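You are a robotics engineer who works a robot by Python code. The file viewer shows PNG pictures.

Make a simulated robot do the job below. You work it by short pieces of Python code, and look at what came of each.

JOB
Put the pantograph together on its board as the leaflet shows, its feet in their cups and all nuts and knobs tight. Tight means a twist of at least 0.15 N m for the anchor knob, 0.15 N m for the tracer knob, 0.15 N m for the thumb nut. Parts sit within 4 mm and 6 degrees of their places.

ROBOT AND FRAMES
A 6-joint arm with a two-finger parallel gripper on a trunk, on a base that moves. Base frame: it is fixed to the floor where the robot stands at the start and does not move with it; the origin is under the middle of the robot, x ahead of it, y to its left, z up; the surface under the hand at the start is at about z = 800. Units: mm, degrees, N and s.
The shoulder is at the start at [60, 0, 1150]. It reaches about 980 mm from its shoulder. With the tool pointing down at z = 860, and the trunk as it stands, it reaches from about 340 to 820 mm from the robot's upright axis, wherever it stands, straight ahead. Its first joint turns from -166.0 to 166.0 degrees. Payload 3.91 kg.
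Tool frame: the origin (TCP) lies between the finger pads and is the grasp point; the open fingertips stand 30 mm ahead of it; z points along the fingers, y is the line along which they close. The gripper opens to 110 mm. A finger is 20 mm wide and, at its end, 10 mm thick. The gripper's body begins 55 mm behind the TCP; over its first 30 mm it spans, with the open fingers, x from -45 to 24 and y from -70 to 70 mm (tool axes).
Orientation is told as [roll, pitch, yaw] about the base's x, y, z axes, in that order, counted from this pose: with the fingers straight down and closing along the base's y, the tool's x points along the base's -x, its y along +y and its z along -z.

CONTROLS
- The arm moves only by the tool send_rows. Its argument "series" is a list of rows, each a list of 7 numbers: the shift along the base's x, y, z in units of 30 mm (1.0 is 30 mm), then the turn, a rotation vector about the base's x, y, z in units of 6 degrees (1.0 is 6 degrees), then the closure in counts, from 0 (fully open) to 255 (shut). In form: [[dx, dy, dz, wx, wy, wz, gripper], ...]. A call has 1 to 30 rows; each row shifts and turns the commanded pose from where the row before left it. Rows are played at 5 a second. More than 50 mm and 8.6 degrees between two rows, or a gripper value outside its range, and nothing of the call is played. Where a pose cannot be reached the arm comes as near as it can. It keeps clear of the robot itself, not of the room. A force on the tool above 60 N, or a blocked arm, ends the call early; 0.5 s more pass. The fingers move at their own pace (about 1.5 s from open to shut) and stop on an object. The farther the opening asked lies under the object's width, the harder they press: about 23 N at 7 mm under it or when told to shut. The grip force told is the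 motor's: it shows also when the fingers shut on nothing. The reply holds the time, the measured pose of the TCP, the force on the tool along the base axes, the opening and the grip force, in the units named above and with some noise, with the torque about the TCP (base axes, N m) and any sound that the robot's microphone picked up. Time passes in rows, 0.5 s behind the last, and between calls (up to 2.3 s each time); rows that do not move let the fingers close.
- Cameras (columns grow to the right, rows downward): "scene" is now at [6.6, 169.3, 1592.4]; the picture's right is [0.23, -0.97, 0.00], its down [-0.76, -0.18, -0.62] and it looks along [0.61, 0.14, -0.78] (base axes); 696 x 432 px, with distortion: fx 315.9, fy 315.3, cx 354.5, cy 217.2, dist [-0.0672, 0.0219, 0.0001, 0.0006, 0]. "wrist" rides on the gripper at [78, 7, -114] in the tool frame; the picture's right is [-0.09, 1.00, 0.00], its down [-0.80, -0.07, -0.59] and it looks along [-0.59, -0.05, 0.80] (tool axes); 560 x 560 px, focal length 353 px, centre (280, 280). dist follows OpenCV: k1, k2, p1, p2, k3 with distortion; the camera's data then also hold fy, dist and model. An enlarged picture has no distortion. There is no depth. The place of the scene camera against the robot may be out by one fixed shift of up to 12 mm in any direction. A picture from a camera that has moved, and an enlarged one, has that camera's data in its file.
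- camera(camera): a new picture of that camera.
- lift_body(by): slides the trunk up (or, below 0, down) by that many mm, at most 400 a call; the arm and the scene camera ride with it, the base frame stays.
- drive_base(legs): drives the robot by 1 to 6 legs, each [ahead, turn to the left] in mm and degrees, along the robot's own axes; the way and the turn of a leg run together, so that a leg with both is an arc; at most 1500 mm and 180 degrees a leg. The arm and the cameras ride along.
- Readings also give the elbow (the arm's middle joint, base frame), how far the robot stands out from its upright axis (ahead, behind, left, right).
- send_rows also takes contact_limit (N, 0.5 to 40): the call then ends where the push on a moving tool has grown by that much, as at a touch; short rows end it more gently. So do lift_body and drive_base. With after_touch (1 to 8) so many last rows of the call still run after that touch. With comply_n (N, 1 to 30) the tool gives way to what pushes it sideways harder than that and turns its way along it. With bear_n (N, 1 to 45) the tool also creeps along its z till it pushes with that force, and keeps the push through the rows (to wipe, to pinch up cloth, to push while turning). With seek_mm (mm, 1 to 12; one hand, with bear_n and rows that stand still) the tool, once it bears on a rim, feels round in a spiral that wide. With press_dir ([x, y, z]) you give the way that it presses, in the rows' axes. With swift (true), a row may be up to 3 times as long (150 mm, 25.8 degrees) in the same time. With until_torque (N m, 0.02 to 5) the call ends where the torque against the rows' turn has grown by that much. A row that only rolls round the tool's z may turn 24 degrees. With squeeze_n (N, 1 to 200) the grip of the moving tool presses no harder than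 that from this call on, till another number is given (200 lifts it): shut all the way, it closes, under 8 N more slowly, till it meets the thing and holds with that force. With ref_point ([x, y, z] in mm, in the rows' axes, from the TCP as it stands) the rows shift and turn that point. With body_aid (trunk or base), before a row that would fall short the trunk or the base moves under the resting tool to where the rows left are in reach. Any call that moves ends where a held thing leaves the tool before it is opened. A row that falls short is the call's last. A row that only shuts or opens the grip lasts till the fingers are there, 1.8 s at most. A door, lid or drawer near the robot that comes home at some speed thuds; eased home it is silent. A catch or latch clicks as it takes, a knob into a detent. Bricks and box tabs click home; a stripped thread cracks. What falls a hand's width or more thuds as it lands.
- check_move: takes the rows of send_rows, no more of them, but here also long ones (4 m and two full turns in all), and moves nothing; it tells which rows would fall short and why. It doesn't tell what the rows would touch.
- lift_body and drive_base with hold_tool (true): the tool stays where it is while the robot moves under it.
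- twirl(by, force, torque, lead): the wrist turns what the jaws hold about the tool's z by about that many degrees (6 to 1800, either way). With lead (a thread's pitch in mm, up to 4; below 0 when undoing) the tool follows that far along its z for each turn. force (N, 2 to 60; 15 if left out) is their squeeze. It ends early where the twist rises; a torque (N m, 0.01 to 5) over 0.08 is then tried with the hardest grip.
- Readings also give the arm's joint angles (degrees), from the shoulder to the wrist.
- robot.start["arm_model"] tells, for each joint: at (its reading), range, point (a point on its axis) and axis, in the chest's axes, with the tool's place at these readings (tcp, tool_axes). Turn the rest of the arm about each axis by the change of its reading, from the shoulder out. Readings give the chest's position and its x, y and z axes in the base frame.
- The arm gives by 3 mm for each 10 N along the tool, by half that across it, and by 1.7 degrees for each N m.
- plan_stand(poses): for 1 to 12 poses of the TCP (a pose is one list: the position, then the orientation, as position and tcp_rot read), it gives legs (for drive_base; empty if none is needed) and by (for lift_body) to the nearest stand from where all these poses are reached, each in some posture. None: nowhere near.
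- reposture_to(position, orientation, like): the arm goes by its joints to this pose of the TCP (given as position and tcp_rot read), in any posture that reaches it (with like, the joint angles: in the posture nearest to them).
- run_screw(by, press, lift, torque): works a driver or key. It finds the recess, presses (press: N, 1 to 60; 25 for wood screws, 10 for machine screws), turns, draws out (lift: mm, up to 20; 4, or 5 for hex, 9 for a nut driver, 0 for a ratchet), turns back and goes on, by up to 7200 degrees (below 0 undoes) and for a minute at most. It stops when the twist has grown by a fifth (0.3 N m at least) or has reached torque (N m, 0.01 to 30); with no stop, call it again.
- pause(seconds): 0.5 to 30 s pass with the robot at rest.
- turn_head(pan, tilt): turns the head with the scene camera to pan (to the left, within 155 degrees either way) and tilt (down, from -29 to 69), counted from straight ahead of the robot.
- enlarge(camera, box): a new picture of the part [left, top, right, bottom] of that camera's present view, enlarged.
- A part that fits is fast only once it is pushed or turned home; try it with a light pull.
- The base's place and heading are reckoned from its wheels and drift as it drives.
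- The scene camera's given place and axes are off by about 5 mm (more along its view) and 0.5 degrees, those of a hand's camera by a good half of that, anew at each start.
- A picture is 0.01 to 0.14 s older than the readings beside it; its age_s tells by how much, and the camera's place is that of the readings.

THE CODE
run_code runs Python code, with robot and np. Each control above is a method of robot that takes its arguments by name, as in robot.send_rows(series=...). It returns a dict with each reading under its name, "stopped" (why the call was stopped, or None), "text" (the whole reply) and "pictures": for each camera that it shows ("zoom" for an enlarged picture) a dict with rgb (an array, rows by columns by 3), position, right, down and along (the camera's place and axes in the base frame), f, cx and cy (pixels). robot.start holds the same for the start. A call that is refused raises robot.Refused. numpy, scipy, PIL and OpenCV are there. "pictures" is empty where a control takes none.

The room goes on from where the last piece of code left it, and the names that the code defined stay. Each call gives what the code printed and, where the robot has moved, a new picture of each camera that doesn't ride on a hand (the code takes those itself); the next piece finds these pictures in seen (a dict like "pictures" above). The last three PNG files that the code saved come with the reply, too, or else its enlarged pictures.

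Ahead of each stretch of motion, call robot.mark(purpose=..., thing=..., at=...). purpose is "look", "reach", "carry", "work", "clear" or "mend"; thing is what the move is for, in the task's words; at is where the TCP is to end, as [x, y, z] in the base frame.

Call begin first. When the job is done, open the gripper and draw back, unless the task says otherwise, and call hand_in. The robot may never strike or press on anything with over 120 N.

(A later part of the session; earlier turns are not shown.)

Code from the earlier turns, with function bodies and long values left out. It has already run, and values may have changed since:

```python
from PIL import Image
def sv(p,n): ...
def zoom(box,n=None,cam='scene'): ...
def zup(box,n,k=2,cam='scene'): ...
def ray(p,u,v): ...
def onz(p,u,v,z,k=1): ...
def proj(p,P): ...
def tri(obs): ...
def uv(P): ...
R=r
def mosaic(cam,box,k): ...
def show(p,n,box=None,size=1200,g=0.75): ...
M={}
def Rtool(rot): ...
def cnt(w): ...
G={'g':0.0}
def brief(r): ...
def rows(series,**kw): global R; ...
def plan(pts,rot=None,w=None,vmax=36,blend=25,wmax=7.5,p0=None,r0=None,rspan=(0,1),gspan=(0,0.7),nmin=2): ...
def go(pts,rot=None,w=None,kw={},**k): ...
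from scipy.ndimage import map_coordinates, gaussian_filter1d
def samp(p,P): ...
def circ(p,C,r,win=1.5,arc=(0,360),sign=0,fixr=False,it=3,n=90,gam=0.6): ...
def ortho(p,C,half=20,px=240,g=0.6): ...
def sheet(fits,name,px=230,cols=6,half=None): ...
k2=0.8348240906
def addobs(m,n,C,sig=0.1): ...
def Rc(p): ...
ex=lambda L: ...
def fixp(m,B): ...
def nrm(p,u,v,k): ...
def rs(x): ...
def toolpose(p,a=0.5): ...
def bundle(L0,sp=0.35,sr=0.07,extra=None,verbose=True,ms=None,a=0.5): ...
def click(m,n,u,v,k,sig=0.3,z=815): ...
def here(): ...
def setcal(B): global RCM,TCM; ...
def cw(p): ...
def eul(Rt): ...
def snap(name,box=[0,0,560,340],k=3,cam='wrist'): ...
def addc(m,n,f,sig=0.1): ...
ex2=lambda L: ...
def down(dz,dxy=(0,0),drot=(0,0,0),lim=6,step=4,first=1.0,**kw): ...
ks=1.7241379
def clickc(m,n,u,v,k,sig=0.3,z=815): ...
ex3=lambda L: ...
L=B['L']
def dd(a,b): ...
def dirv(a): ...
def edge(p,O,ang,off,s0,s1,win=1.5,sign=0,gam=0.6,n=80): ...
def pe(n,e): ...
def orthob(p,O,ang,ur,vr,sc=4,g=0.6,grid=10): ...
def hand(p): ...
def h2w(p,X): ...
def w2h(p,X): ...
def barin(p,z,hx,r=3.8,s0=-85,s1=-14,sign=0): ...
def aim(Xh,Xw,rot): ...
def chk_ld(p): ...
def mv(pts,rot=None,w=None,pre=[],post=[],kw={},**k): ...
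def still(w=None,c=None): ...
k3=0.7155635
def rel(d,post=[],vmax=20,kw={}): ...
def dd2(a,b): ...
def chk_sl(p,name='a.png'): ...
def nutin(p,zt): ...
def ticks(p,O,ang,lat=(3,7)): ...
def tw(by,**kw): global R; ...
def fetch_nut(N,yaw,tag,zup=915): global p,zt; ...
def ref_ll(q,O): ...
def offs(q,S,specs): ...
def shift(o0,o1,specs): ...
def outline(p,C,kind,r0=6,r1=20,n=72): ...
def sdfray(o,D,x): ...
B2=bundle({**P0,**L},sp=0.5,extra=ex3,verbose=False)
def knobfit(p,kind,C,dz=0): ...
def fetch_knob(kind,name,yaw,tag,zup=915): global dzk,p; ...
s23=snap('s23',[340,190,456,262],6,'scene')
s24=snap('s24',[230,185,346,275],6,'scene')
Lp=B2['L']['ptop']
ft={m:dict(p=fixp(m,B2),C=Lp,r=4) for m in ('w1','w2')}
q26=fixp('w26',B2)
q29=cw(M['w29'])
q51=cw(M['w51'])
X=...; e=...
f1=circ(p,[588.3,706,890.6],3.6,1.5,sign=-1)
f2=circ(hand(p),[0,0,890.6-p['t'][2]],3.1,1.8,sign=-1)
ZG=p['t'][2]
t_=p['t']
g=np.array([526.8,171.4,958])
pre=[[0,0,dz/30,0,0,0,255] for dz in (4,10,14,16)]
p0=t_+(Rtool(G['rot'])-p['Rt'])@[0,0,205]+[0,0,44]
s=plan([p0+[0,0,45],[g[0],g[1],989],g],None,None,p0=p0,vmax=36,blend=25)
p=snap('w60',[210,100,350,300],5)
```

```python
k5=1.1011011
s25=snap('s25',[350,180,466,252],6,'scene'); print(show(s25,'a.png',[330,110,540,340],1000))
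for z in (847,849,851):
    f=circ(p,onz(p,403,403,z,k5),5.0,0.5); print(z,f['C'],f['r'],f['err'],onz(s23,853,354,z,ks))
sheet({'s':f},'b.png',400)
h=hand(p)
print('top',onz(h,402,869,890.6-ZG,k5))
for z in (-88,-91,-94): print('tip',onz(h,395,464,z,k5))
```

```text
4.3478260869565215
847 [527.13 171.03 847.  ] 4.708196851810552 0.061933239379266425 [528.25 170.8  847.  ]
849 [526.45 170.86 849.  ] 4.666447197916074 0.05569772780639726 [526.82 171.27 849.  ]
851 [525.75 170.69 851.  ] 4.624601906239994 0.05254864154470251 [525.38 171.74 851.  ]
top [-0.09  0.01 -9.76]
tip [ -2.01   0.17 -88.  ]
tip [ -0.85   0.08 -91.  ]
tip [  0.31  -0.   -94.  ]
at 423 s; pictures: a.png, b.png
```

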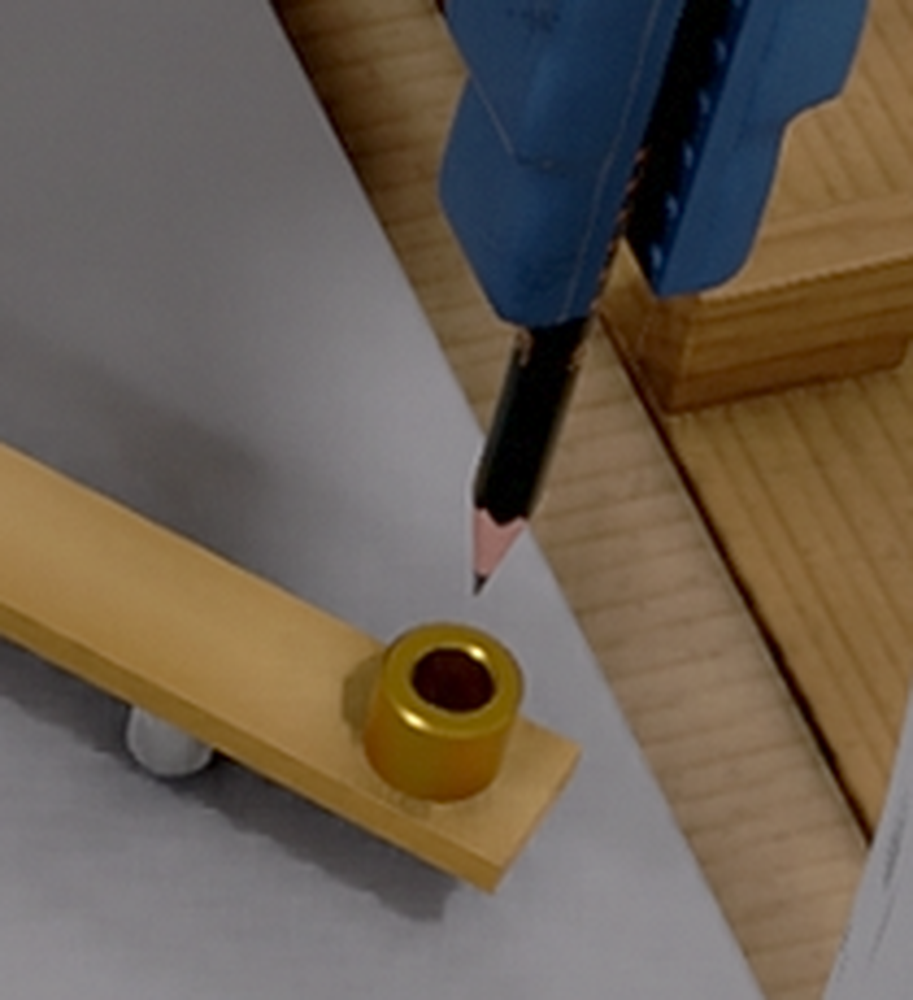

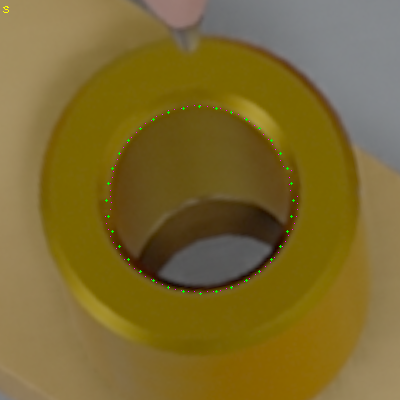

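```python
SL=circ(p,onz(p,403,403,849.3,k5),4.7,0.5)['C']; so0=circ(p,SL,8,0.7,arc=(100,290),fixr=True)
d=SL-h2w(p,[0,0,-93.3]); print(d)
rel([d[0],d[1],-23],vmax=12)
p=snap('w61',[230,130,330,240],6); show(p,'a.png',size=800)
f=circ(p,SL,4.65,1.5,arc=(70,320),fixr=True,sign=1); so1=circ(p,so0['C'],8,1.5,arc=(100,290),fixr=True); d=f['C']-h2w(p,[0,0,-80]); print(f['C'],f['err'],so1['C']-so0['C'],d); sheet({'i':f,'o0':so0,'o1':so1},'b.png',300)
```

```text
[ -1.44   0.96 -16.4 ]
t 424.5 pos [525.5, 170.3, 935.9] rot [-0.1, -0.1, 17.1] F [0.2, 0.7, -0.1] M [-0.01, 0.04, 0.03] w 6.0 gf 14.7 stop None
    joints allow a turn about the tool's z of: [200.0, -140.0]
w61 tool [525.43, 170.82, 935.98] [-0.12, 0.01, 17.04] cam-tcp [-0.14, 1.05, 0.15] [-0.04, 0.22, -0.13]
[526.05 171.06 849.3 ] 0.3599050180770784 [-0.19  0.65  0.  ] [ 0.59  0.4  -6.68]
at 425 s; pictures: scene, a.png, b.png
```

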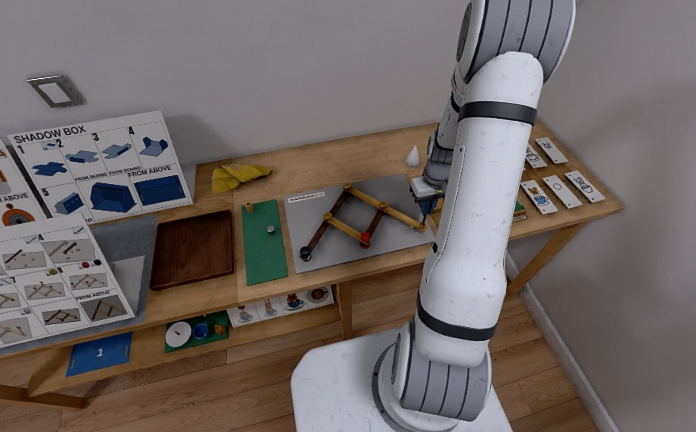

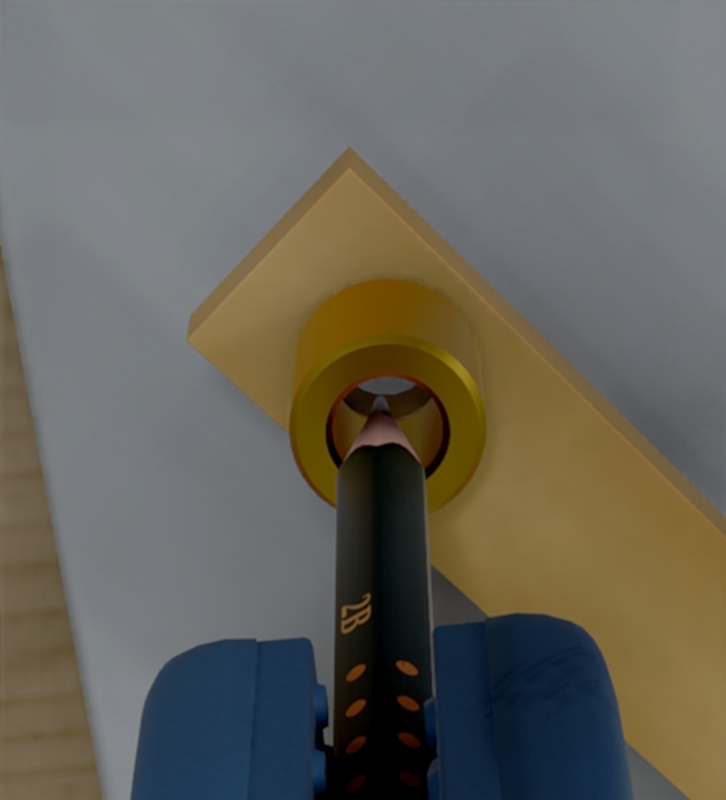

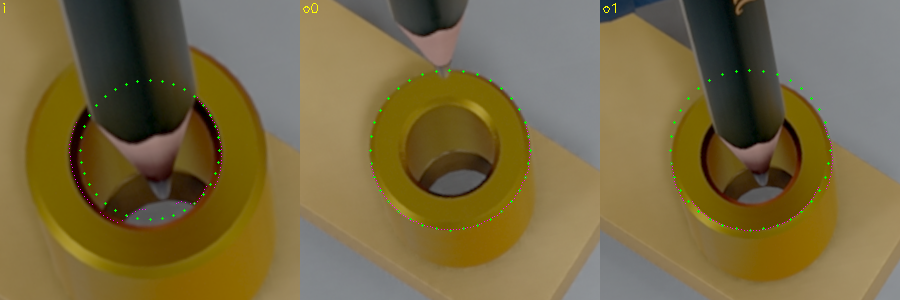

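```python
s=[[0.55/30,0.7/30,-2/30,0,0,0,255]]+[[0,0,-dz/30,0,0,0,255] for dz in (4,4,4,4,4,2.5,1.5,1,1,0.8,0.8,0.8,0.8)]
rows(s,contact_limit=2)
p=snap('w62',[230,150,330,290],6); show(p,'a.png',size=800); print('tip z',p['t'][2]-93.3)
s26=snap('s26',[350,180,466,252],6,'scene'); print(show(s26,'b.png',[330,130,540,360],1000))
```

```text
t 425.8 pos [526.0, 171.7, 929.1] rot [-0.1, -0.1, 17.1] F [0.1, 0.0, 0.2] M [0.02, 0.02, 0.03] w 6.0 gf 14.3 stop stopped in row 4: the force on the tool changed by as much as was asked; the commanded pose now lies on the row's line, as far along as the tool got
    joints allow a turn about the tool's z of: [200.0, -140.0]
    stopped in row 4: the force on the tool changed by as much as was asked; the commanded pose now lies on the row's line, as far along as the tool got
w62 tool [526.18, 171.68, 928.54] [-0.06, -0.01, 17.03] cam-tcp [0.36, -0.03, -1.12] [0.09, 0.19, -0.15]
tip z 835.2403156822074
4.3478260869565215
at 426 s; pictures: scene, a.png, b.png
```

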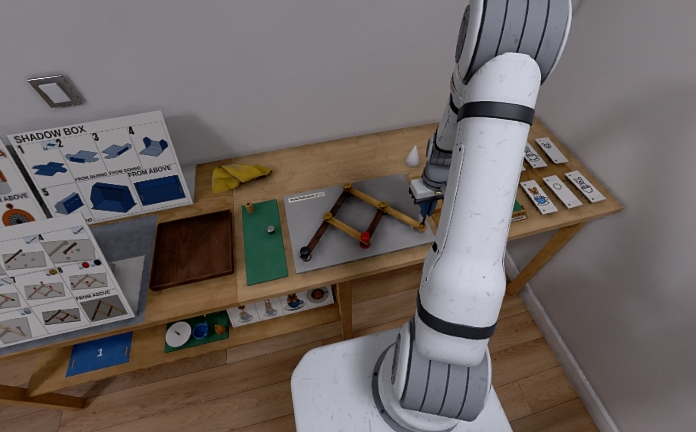

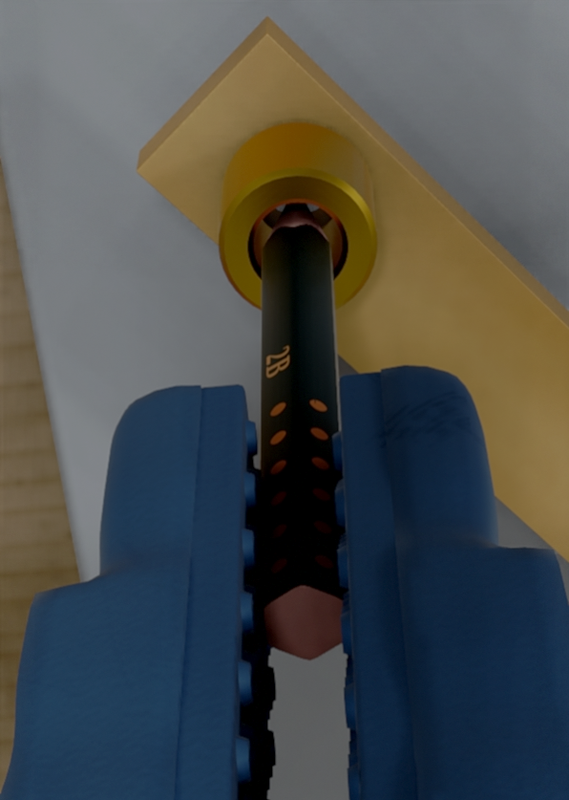

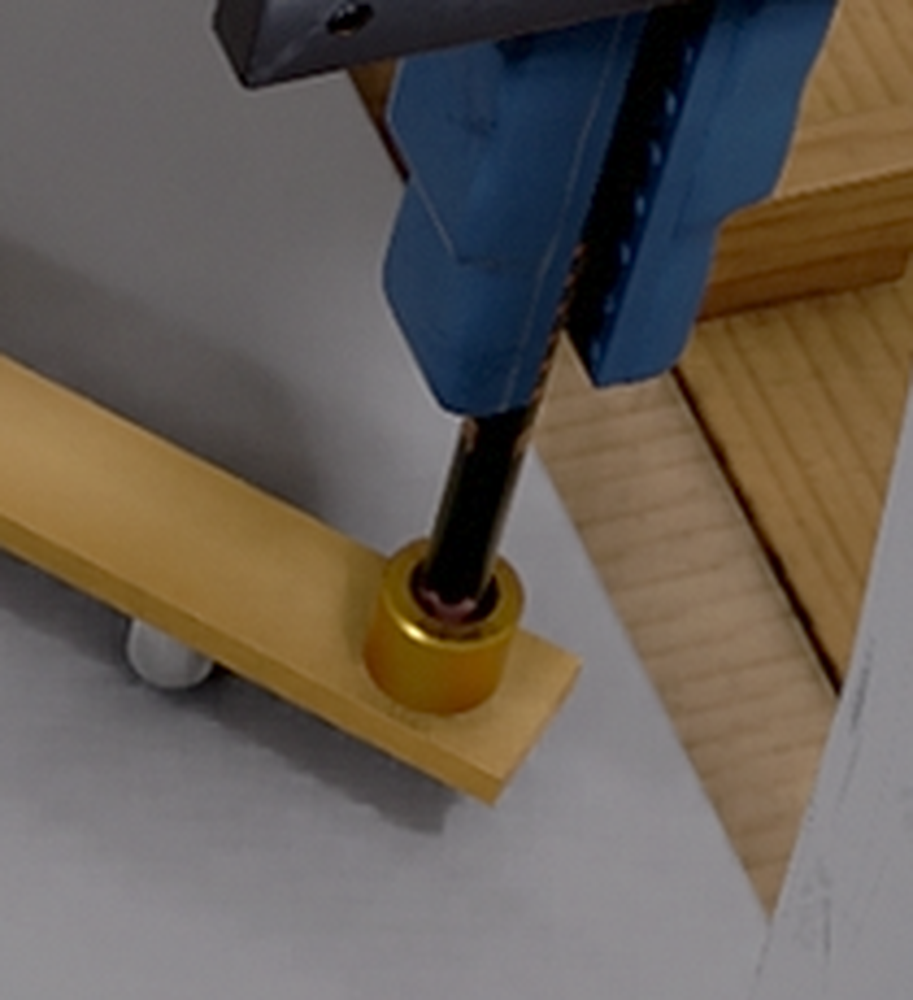

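```python
def vview(q,C,z0,z1,half=11,sc=25):
    w_=np.array(C)-q['position']; az=np.degrees(np.arctan2(w_[1],w_[0])); e=dirv(az-90)
    t=(np.arange(2*half*sc)+0.5)/sc-half; zs=np.arange(z1,z0,-1/sc)
    im=samp(q,np.array([C[0],C[1],0])+t[None,:,None]*e+zs[:,None,None]*np.array([0,0,1.]))
    return im,t,zs,az
def mids(im,t,zs,za,zb_,r,win=1.3):
    I=(np.nan_to_num(im[(zs>za)&(zs<zb_)])**0.6).mean(0); g=np.linalg.norm(gaussian_filter1d(I,3,axis=0,order=1),axis=1)
    a=t[np.abs(t+r)<win][g[np.abs(t+r)<win].argmax()]; b=t[np.abs(t-r)<win][g[np.abs(t-r)<win].argmax()]; return round((a+b)/2,2),round(b-a,2)
ims=[]
for q,C in ((s26,[526.6,171.35,849.3]),(p,[526.3,171.7,849.3])):
    im,t,zs,az=vview(q,C,828,880); print(round(az,1),'sleeve',mids(im,t,zs,841,847,8),'pencil',mids(im,t,zs,856,859,3.7),mids(im,t,zs,864,870,3.7),mids(im,t,zs,872,879,3.7))
    im=(255*(np.nan_to_num(im)/255)**0.55).astype('uint8'); im[::4,275]=(0,255,0); ims.append(im)
Image.fromarray(np.hstack(ims)).save('a.png')
```

```text
-18.1 sleeve (np.float64(0.08), np.float64(15.48)) pencil (np.float64(-0.76), np.float64(6.36)) (np.float64(-0.4), np.float64(7.08)) (np.float64(-0.46), np.float64(7.2))
12.5 sleeve (np.float64(0.1), np.float64(16.0)) pencil (np.float64(0.3), np.float64(6.8)) (np.float64(0.24), np.float64(6.68)) (np.float64(0.2), np.float64(6.68))
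at 426 s; pictures: a.png
```

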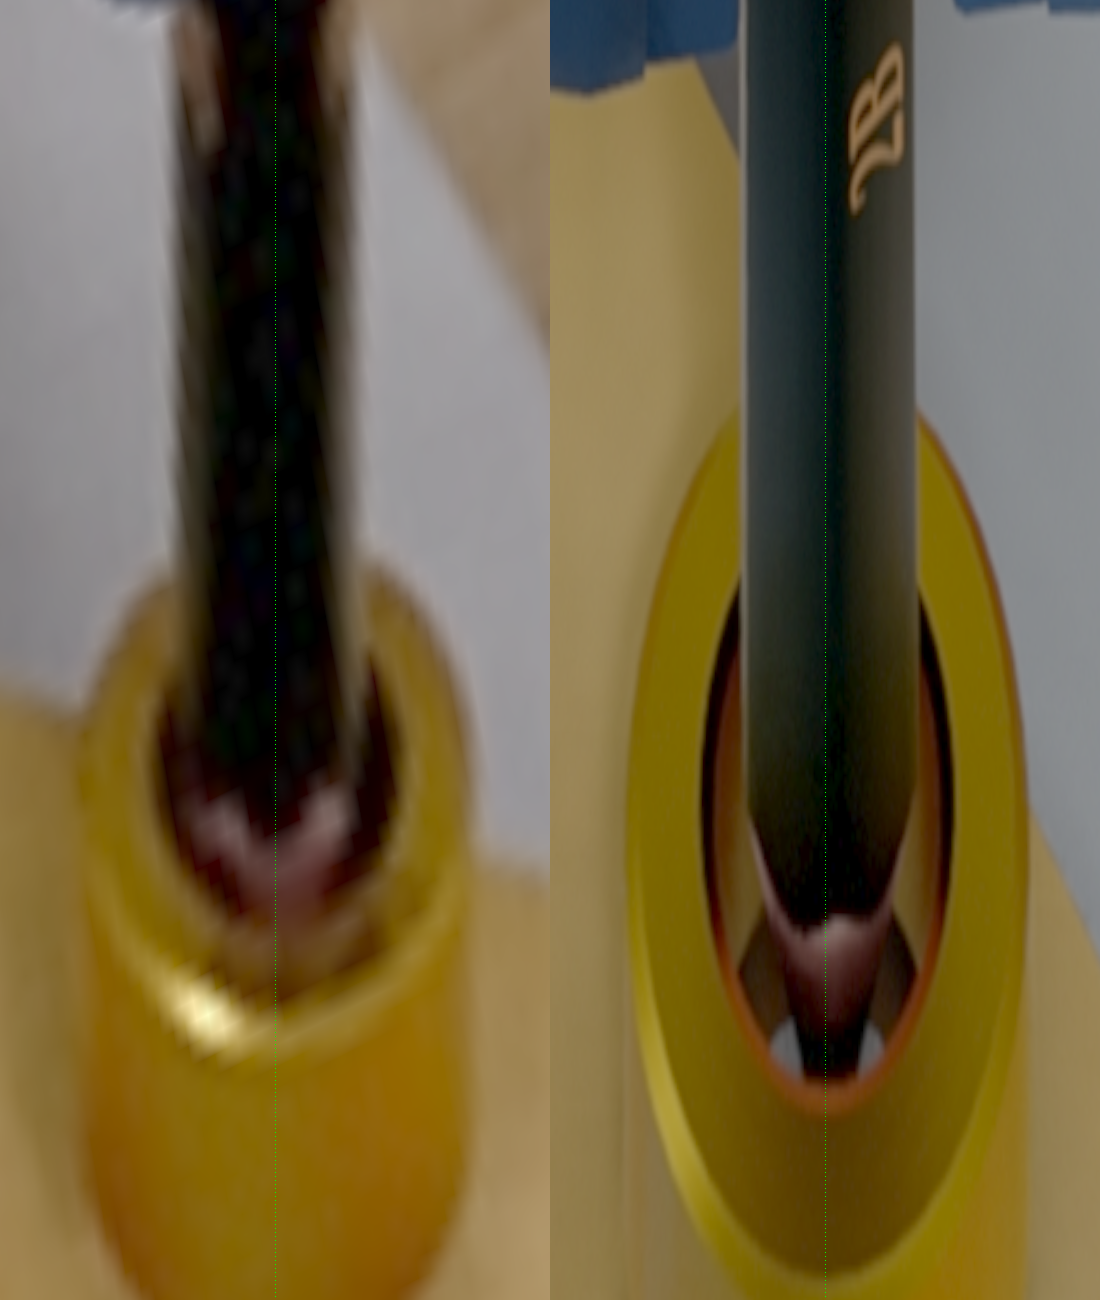

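```python
s=[[-0.85/30,-0.1/30,0,0,0,0,255]]+[[0,0,-dz/30,0,0,0,255] for dz in (1,2,3,3,3,3,2.5,1.5,1,1,0.8,0.8,0.8)]
rows(s,contact_limit=2.5)
p=snap('w63',[230,170,330,300],6); show(p,'a.png',size=800); print('tip z',p['t'][2]-93.3)
s27=snap('s27',[350,180,466,252],6,'scene'); print(show(s27,'b.png',[330,130,540,360],1000))
```

```text
t 428.8 pos [525.4, 172.6, 905.8] rot [-0.1, -0.2, 17.0] F [1.0, 0.1, 0.9] M [0.03, -0.01, 0.0] w 6.0 gf 13.9 stop None
    joints allow a turn about the tool's z of: [200.0, -140.0]
w63 tool [525.75, 171.59, 905.97] [-0.08, -0.12, 16.98] cam-tcp [0.71, -2.02, 0.35] [0.05, 0.17, -0.03]
tip z 812.6748758651237
4.3478260869565215
at 429 s; pictures: scene, a.png, b.png
```

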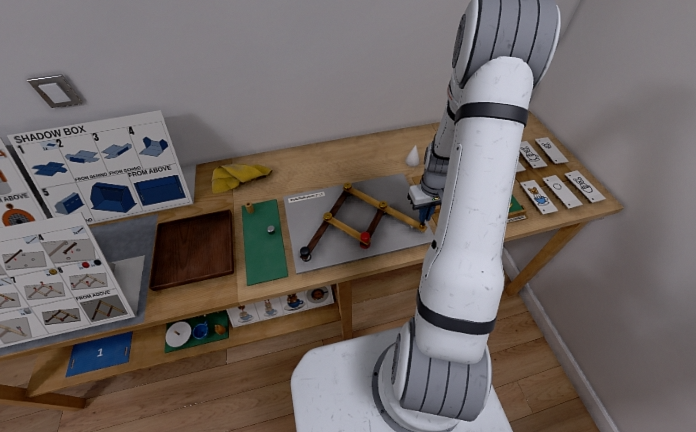

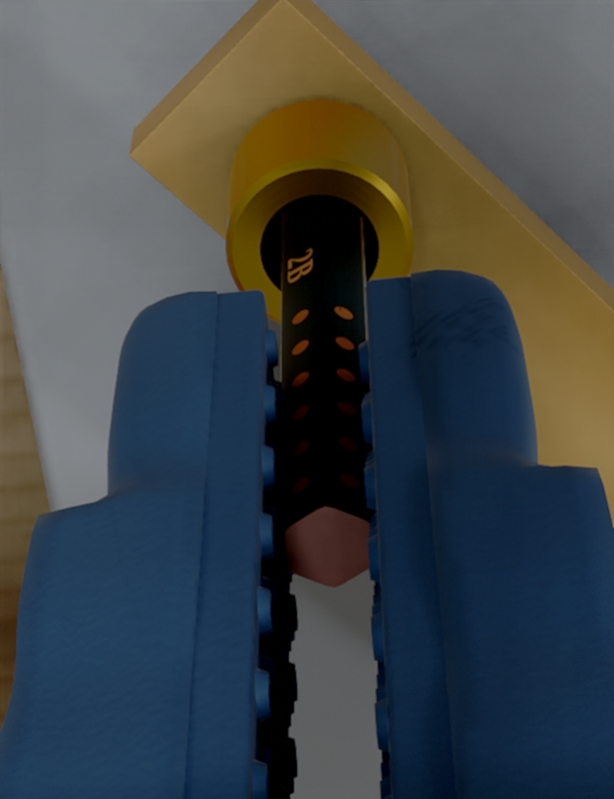

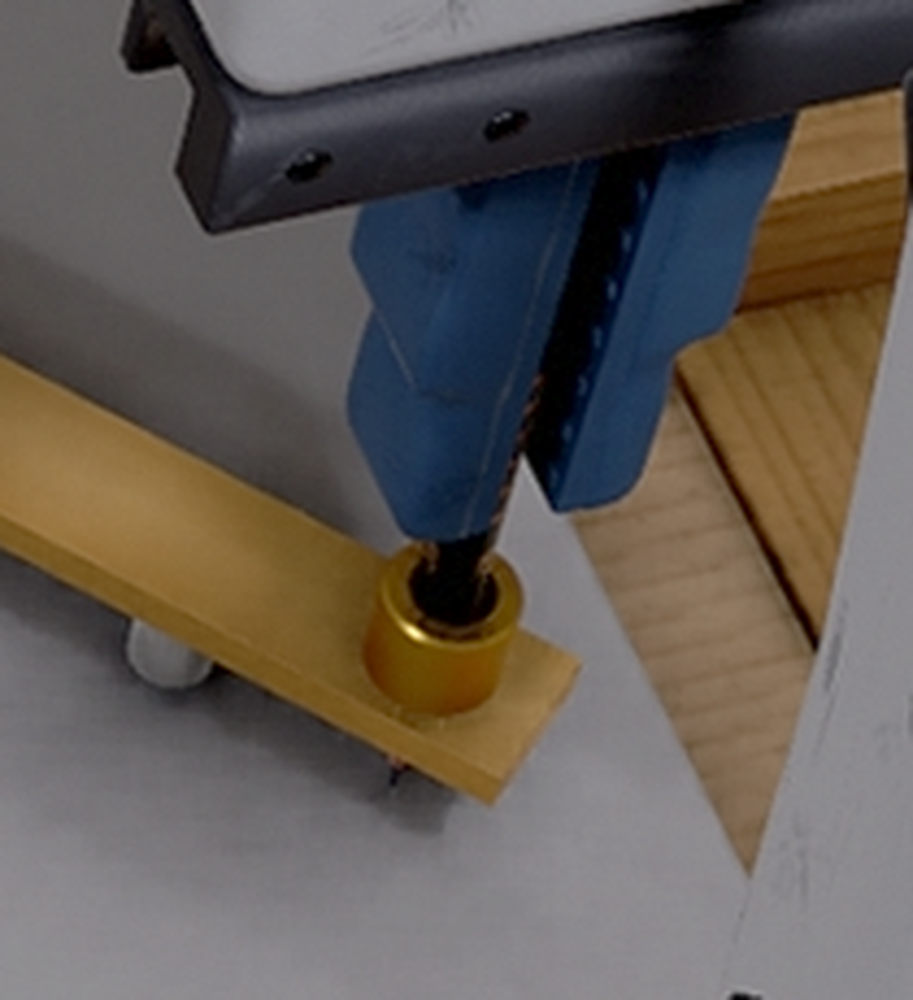

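```python
t_=p['t']
robot.mark(purpose='clear',thing='pencil',at=[t_[0],t_[1],955])
rows(still(34))
p=snap('w64',[230,170,330,300],6); PT0=p; f0=circ(p,[526.2,171.7,896],3.05,2.5,sign=-1); print('pencil top',f0['C'],f0['r'],f0['err']); show(p,'a.png',size=700)
g=np.r_[L['weight'][:2],842.0]
robot.mark(purpose='reach',thing='pencil weight',at=g.tolist())
mv([[t_[0],t_[1],965],[g[0],g[1],925],g+[0,0,30]],[0,0,17.2],vmax=36,blend=25)
p=snap('w65',[210,130,350,270],4); f1=circ(p,L['weight']+[0,0,2],9,1.5); f2=circ(p,L['weight'],11,1.5,arc=(-70,100),fixr=True); print(f1['C'],f1['r'],f1['err'],f2['C'])
sheet({'p':f0,'t':f1,'o':f2},'b.png',300)
s28=snap('s28',[350,180,466,252],6,'scene'); print(show(s28,'c.png',[330,130,540,360],1000))
```

```text
t 429.8 pos [526.2, 172.3, 904.8] rot [-0.1, -0.2, 17.0] F [0.1, 0.2, -0.2] M [-0.01, -0.01, -0.02] w 34.1 gf 0.0 stop None
    mean force: [0.08, -0.2, 0.55]
    joints allow a turn about the tool's z of: [200.0, -140.0]
w64 tool [525.97, 172.19, 904.75] [-0.11, -0.09, 17.0] cam-tcp [-0.45, -0.23, -0.11] [-0.02, 0.22, -0.0]
pencil top [526.43 172.16 896.  ] 3.1098919008310824 0.09230589313097504
t 433.9 pos [509.8, 622.2, 872.3] rot [-0.1, -0.2, 17.0] F [-0.4, -0.5, -0.3] M [-0.01, -0.02, -0.01] w 34.1 gf 0.0 stop None
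    joints allow a turn about the tool's z of: [140.0, -190.0]
w65 tool [510.12, 621.98, 872.63] [-0.1, -0.12, 17.0] cam-tcp [0.63, -0.44, 0.67] [0.0, 0.16, 0.01]
[509.17 622.72 825.58] 8.982400333175896 0.021848737183876032 [508.35 622.07 823.58]
4.3478260869565215
at 434 s; pictures: scene, a.png, b.png, c.png
```

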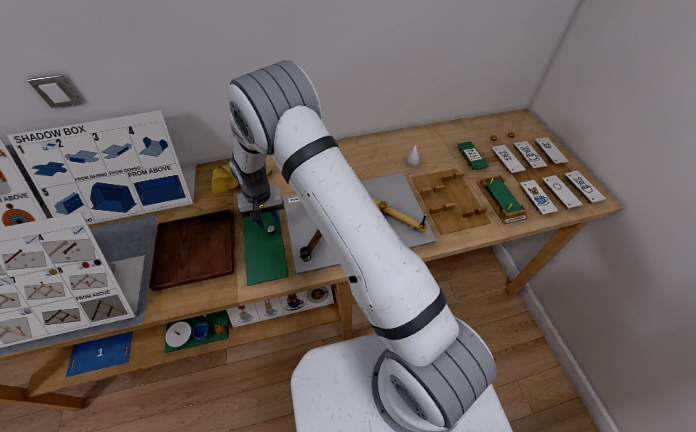

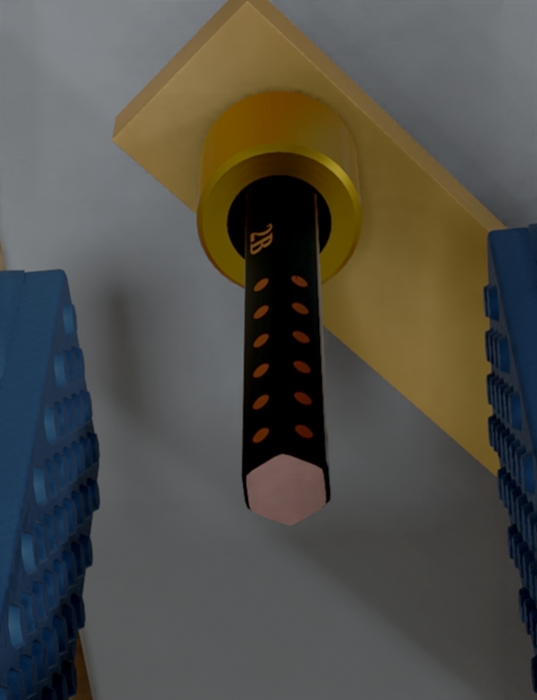

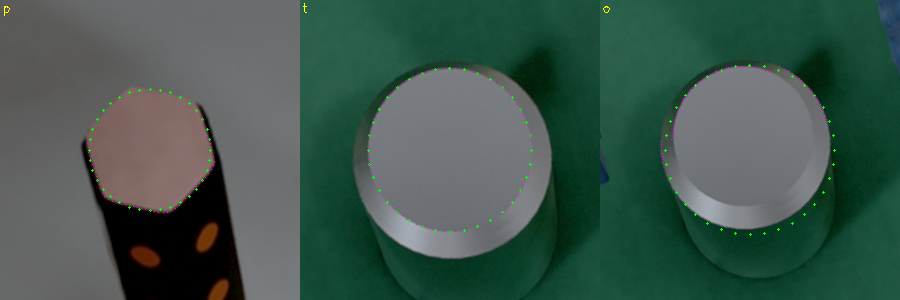

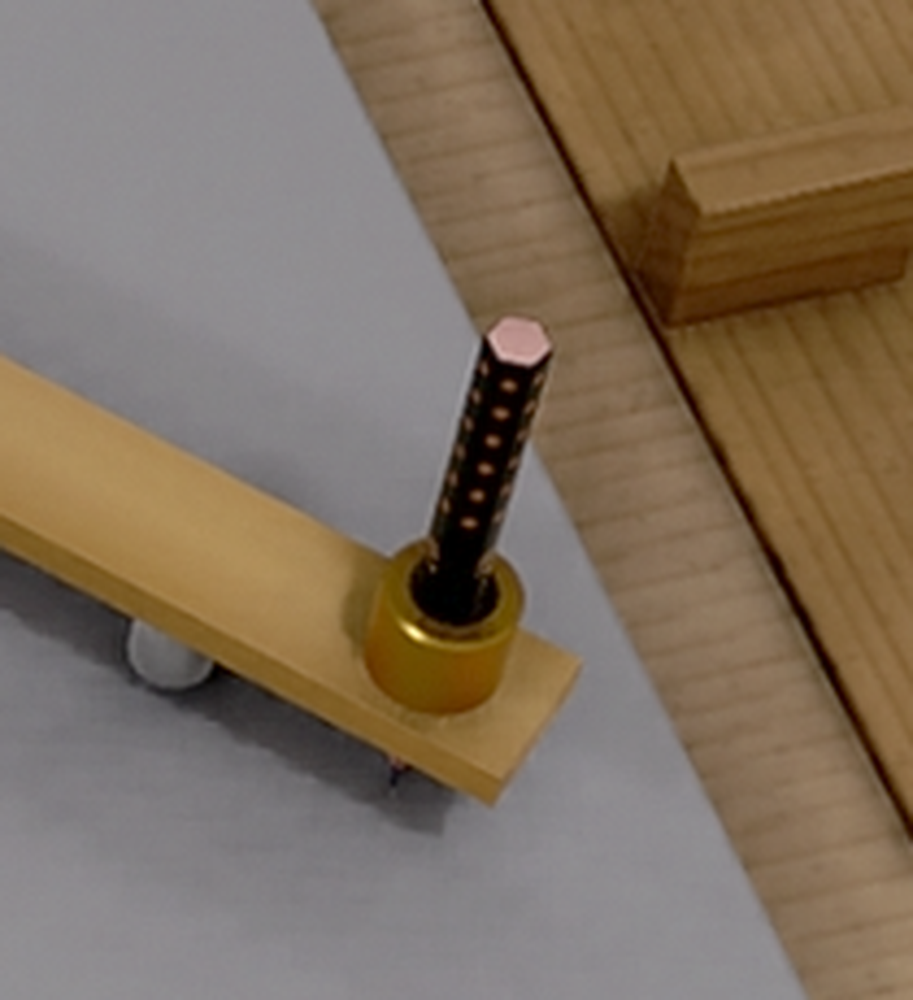

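```python
g[:2]=f1['C'][:2]; rel(g-p['t'],vmax=14)
p=snap('w66',[210,170,350,310],4); zw=825.6-p['t'][2]; f2=circ(hand(p),[0,0,zw],9,1.3,arc=(60,300)); print(f2['C'],f2['r'],f2['err']); sheet({'t':f2},'a.png',300)
assert abs(f2['r']-9)<0.5 and f2['err']<0.2
rows(still(c=255),squeeze_n=15); assert 18<R['width']<24
t_=here()[0]; ZW=(t_[2]+p['t'][2])/2; zw=825.6-ZW; g=np.array([526.4,171.8,967])
robot.mark(purpose='carry',thing='pencil weight',at=[g[0],g[1],919])
mv([[t_[0],t_[1],925],[g[0],g[1],992],g],None,vmax=36,blend=30)
p=snap('w67',[210,100,350,310],5); print(show(p,'b.png',size=1100)); f3=circ(hand(p),[0,0,zw],9,1.3,arc=(60,300)); print(f3['C'],f3['r'],f3['err']); sheet({'t':f2,'t2':f3},'a.png',300)
```

```text
t 435.2 pos [509.4, 622.2, 842.4] rot [-0.1, -0.1, 17.0] F [-0.3, 0.1, 0.2] M [0.0, -0.04, 0.01] w 34.1 gf 0.1 stop None
    joints allow a turn about the tool's z of: [140.0, -190.0]
w66 tool [509.28, 622.68, 842.42] [-0.09, -0.1, 16.94] cam-tcp [-0.25, 0.96, 0.03] [0.02, 0.01, -0.11]
[ -0.72  -0.65 -16.82] 9.665675354874606 0.19929994433012777
Traceback (most recent call last):
  File "code80", line 4, in <module>
    assert abs(f2['r']-9)<0.5 and f2['err']<0.2
           ^^^^^^^^^^^^^^^^^^^^^^^^^^^^^^^^^^^^
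AssertionError
at 435 s; pictures: scene, a.png
```

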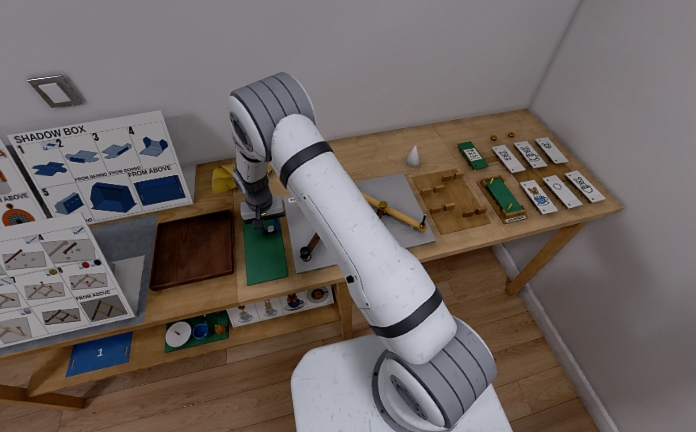

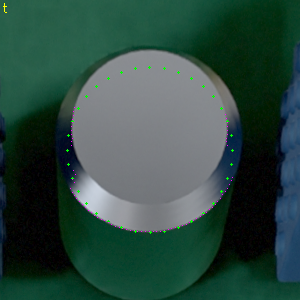

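```python
f2=circ(hand(p),[1.96,-0.53,zw],9,0.5); print(f2['C'],f2['r'],f2['err'])
rows(still(c=255),squeeze_n=15); assert 18<R['width']<24
t_=here()[0]; ZW=(t_[2]+p['t'][2])/2; zw=825.6-ZW; g=np.array([526.4,171.8,967])-1.9*dirv(17)
robot.mark(purpose='carry',thing='pencil weight',at=[g[0],g[1],919])
mv([[t_[0],t_[1],925],[g[0],g[1],992],g],None,vmax=36,blend=30)
p=snap('w67',[210,100,350,310],5); print(show(p,'b.png',size=1100)); f3=circ(hand(p),[f2['C'][0],0,zw],9,0.6); print(f3['C'],f3['r'],f3['err']); sheet({'t':f2,'t2':f3},'a.png',300)
s29=snap('s29',[350,170,466,242],6,'scene'); print(show(s29,'c.png',[330,130,560,400],1000))
```

```text
[  1.92  -0.59 -16.82] 9.03835183828925 0.035472267215676645
t 436.2 pos [509.9, 622.5, 842.8] rot [-0.1, -0.1, 17.0] F [-1.4, 0.5, 1.1] M [0.01, 0.01, -0.01] w 21.6 gf 13.1 stop None
    mean force: [0.17, -0.04, 0.32]
    joints allow a turn about the tool's z of: [140.0, -190.0]
t 440.3 pos [522.4, 170.8, 965.7] rot [-0.1, -0.1, 17.0] F [0.3, -0.6, -0.5] M [0.01, 0.01, 0.0] w 21.7 gf 13.3 stop None
    joints allow a turn about the tool's z of: [190.0, -140.0]
w67 tool [523.12, 170.74, 965.84] [-0.1, -0.04, 16.99] cam-tcp [1.43, -0.13, 0.29] [0.0, 0.12, -0.03]
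1.0476190476190477
[  1.37  -0.02 -17.01] 9.007087703213193 0.02951675224387884
3.7037037037037037
at 440 s; pictures: scene, b.png, a.png, c.png
```

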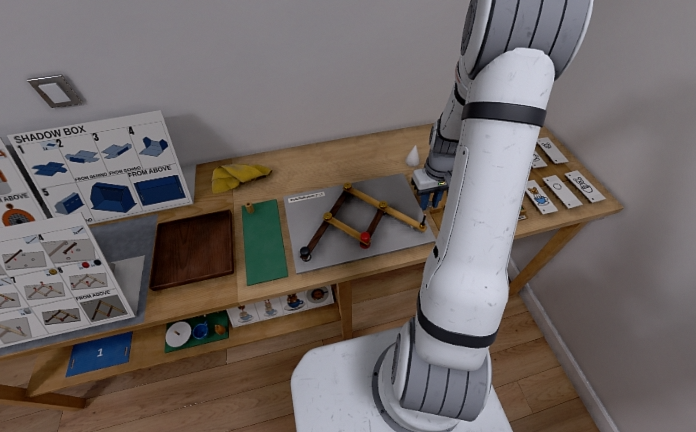

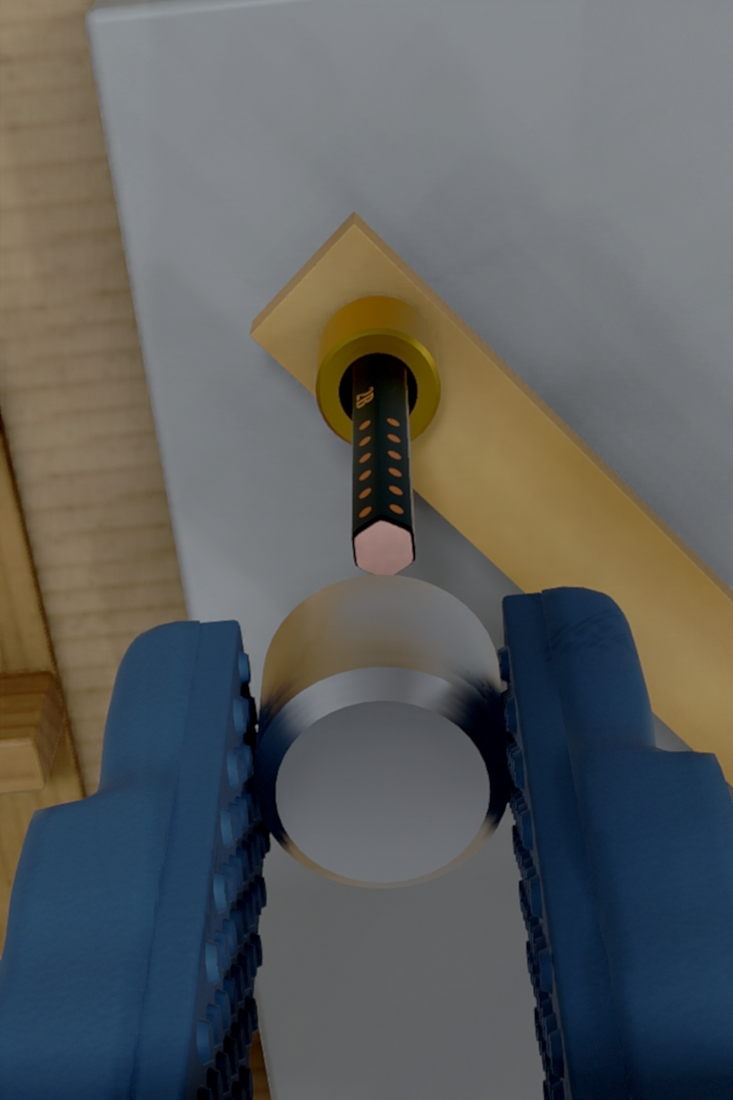

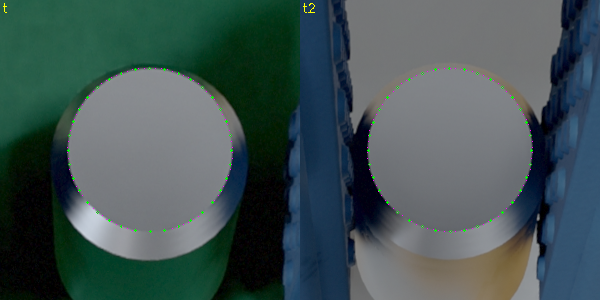

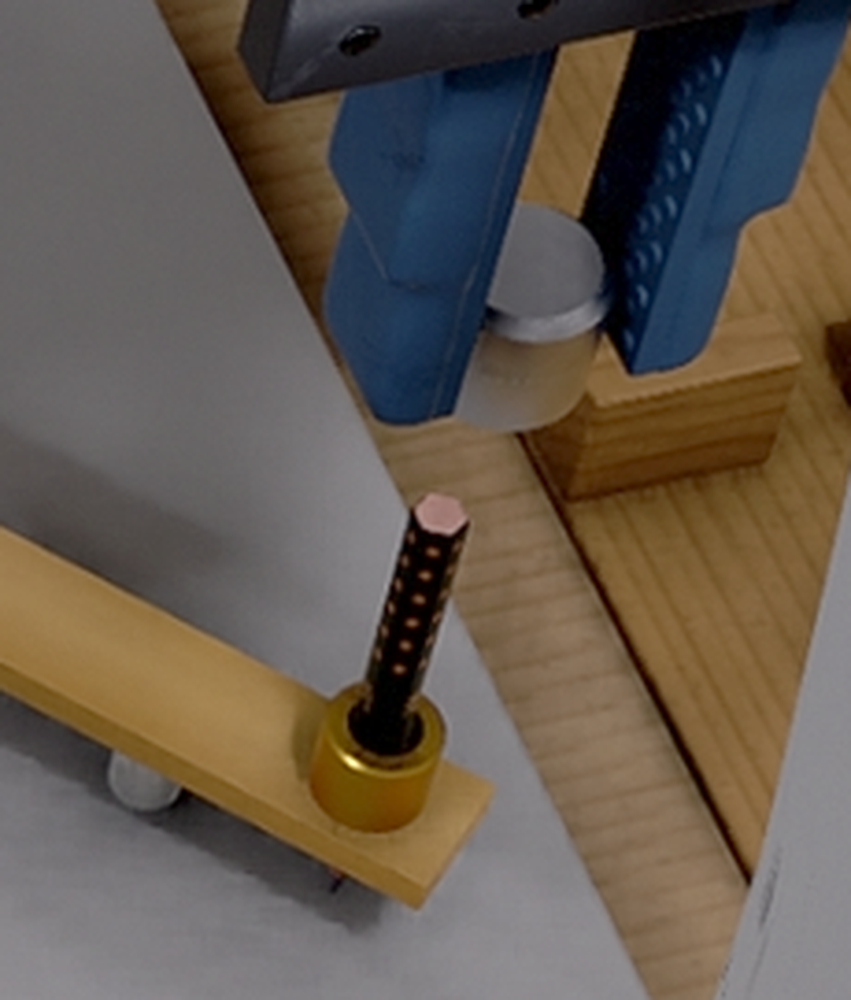

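```python
WH=np.array([1.37,-0.02,zw]); WB=np.array([1.37,-0.02,-36.0])
fp=circ(p,onz(p,384,548,895.8,1.047619),3.05,0.7,sign=-1); d=fp['C']-h2w(p,WB); print('pencil',fp['C'],fp['r'],'d',d)
fps=circ(s29,onz(s29,330+439/3.7037,130+514/3.7037,895.8),3.05,0.8,sign=-1,fixr=True)
fws=circ(s29,h2w(p,WH),9,1.2,arc=(150,360),fixr=True); print(fps['C'],fws['C'],h2w(p,WH))
def twoaz(dw,ds,azw=12.5,azs=-18.1):
    A=np.array([dirv(azw-90)[:2],dirv(azs-90)[:2]]); return np.linalg.solve(A,[A[0]@dw[:2],A[1]@ds[:2]])
d2=twoaz(fp['C']-h2w(p,WH),fps['C']-fws['C']); print('two-view d',d2)
so0=circ(p,SL,5.0,1.0,arc=(100,290),fixr=True,sign=1); print(so0['C'],so0['err'])
sheet({'p':fp,'ps':fps,'ws':fws,'so':so0},'a.png',300)
rel([d[0],d[1],934.5-p['t'][2]],vmax=14)
p=snap('w68',[210,130,350,310],5); so1=circ(p,so0['C'],5.0,1.5,arc=(100,290),fixr=True,sign=1); sh=so1['C']-so0['C']; d=fp['C']+sh-h2w(p,WB); print(sh,so1['err'],'d',d)
s30=snap('s30',[350,170,466,242],6,'scene'); fws=circ(s30,h2w(p,WH),9,1.2,arc=(150,360),fixr=True); d2=twoaz(d,fps['C']-fws['C']); print('two-view d',d2, s30['position']-s29['position'])
sheet({'ws':fws,'so':so1},'b.png',400); show(s30,'c.png',[330,130,560,400],900)
```

```text
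pencil [526.06 171.99 895.8 ] 3.12554949844521 d [  1.58   0.92 -34.04]
[526.14 172.22 895.8 ] [524.76 171.22 948.84] [524.45 171.09 948.84]
two-view d [1.67 0.91]
[525.58 171.56 849.3 ] 0.013945262757963484
t 441.5 pos [526.5, 171.9, 935.3] rot [-0.1, -0.1, 17.0] F [-0.9, -0.5, -0.6] M [-0.02, 0.0, 0.01] w 21.7 gf 13.6 stop None
    joints allow a turn about the tool's z of: [190.0, -140.0]
w68 tool [526.06, 171.3, 935.22] [-0.08, 0.01, 16.99] cam-tcp [-0.88, -1.21, -0.16] [0.04, 0.22, -0.03]
[ 0.48 -0.33  0.  ] 0.022853550750316476 d [-0.84  0.03 -3.42]
two-view d [-0.09  0.19] [ 0.1 -0.1  0. ]
at 442 s; pictures: scene, a.png, b.png, c.png
```

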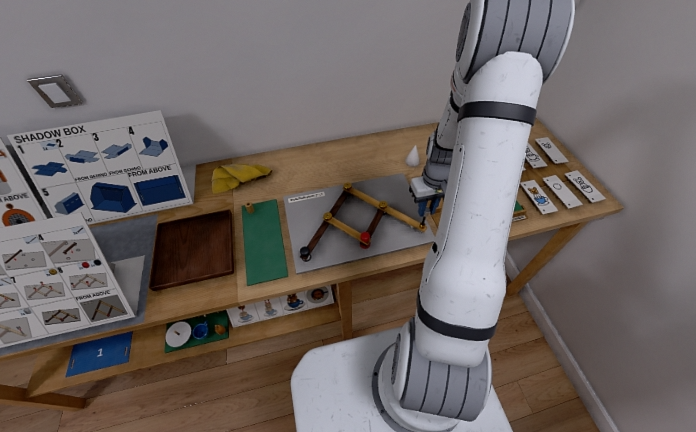

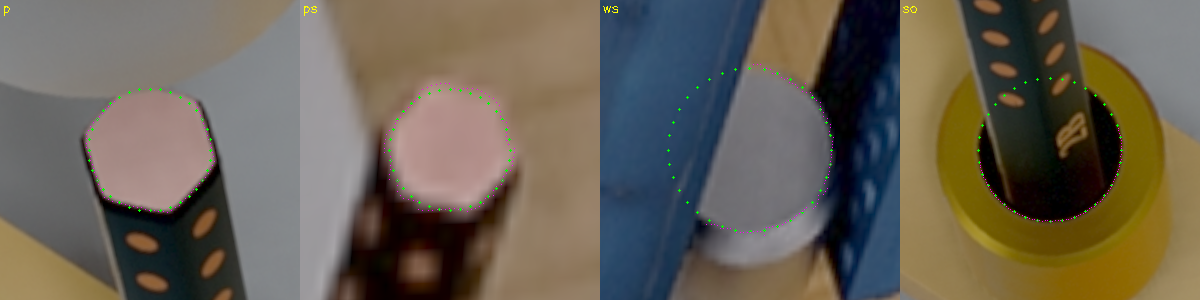

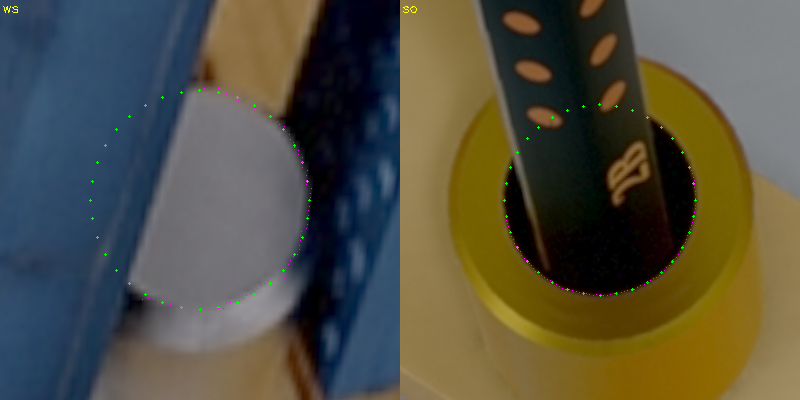

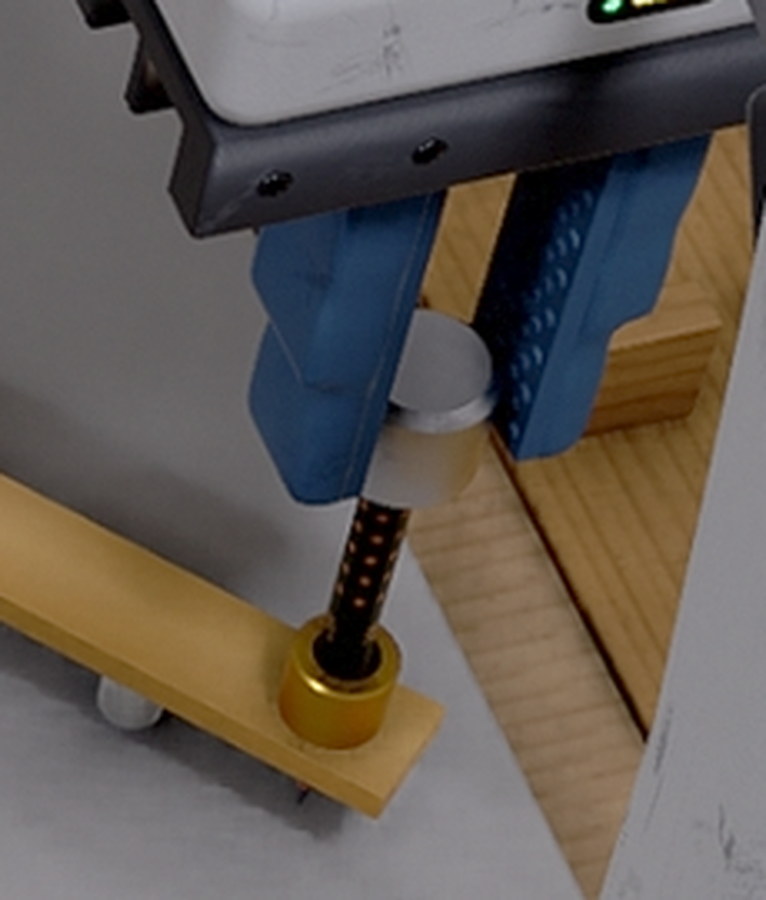

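```python
down(22,(-0.55,0.1),lim=2.5,step=1.3,first=0.5)
p=snap('w69',[210,130,350,310],5); print('weight bottom',p['t'][2]-36); show(p,'b.png',size=800)
s31=snap('s31',[350,170,466,242],6,'scene'); show(s31,'c.png',[330,130,560,400],900)
```

```text
t 444.9 pos [525.7, 173.0, 919.2] rot [-0.1, -0.1, 17.0] F [-0.4, -0.2, 0.3] M [0.01, 0.0, -0.02] w 21.7 gf 13.6 stop stopped in row 15: the force on the tool changed by as much as was asked; the commanded pose now lies on the row's line, as far along as the tool got
    joints allow a turn about the tool's z of: [200.0, -140.0]
    stopped in row 15: the force on the tool changed by as much as was asked; the commanded pose now lies on the row's line, as far along as the tool got
w69 tool [525.29, 172.45, 920.29] [-0.11, -0.07, 16.96] cam-tcp [-0.82, -1.1, 2.17] [-0.02, 0.06, -0.08]
weight bottom 884.2861514190829
at 445 s; pictures: scene, b.png, c.png
```

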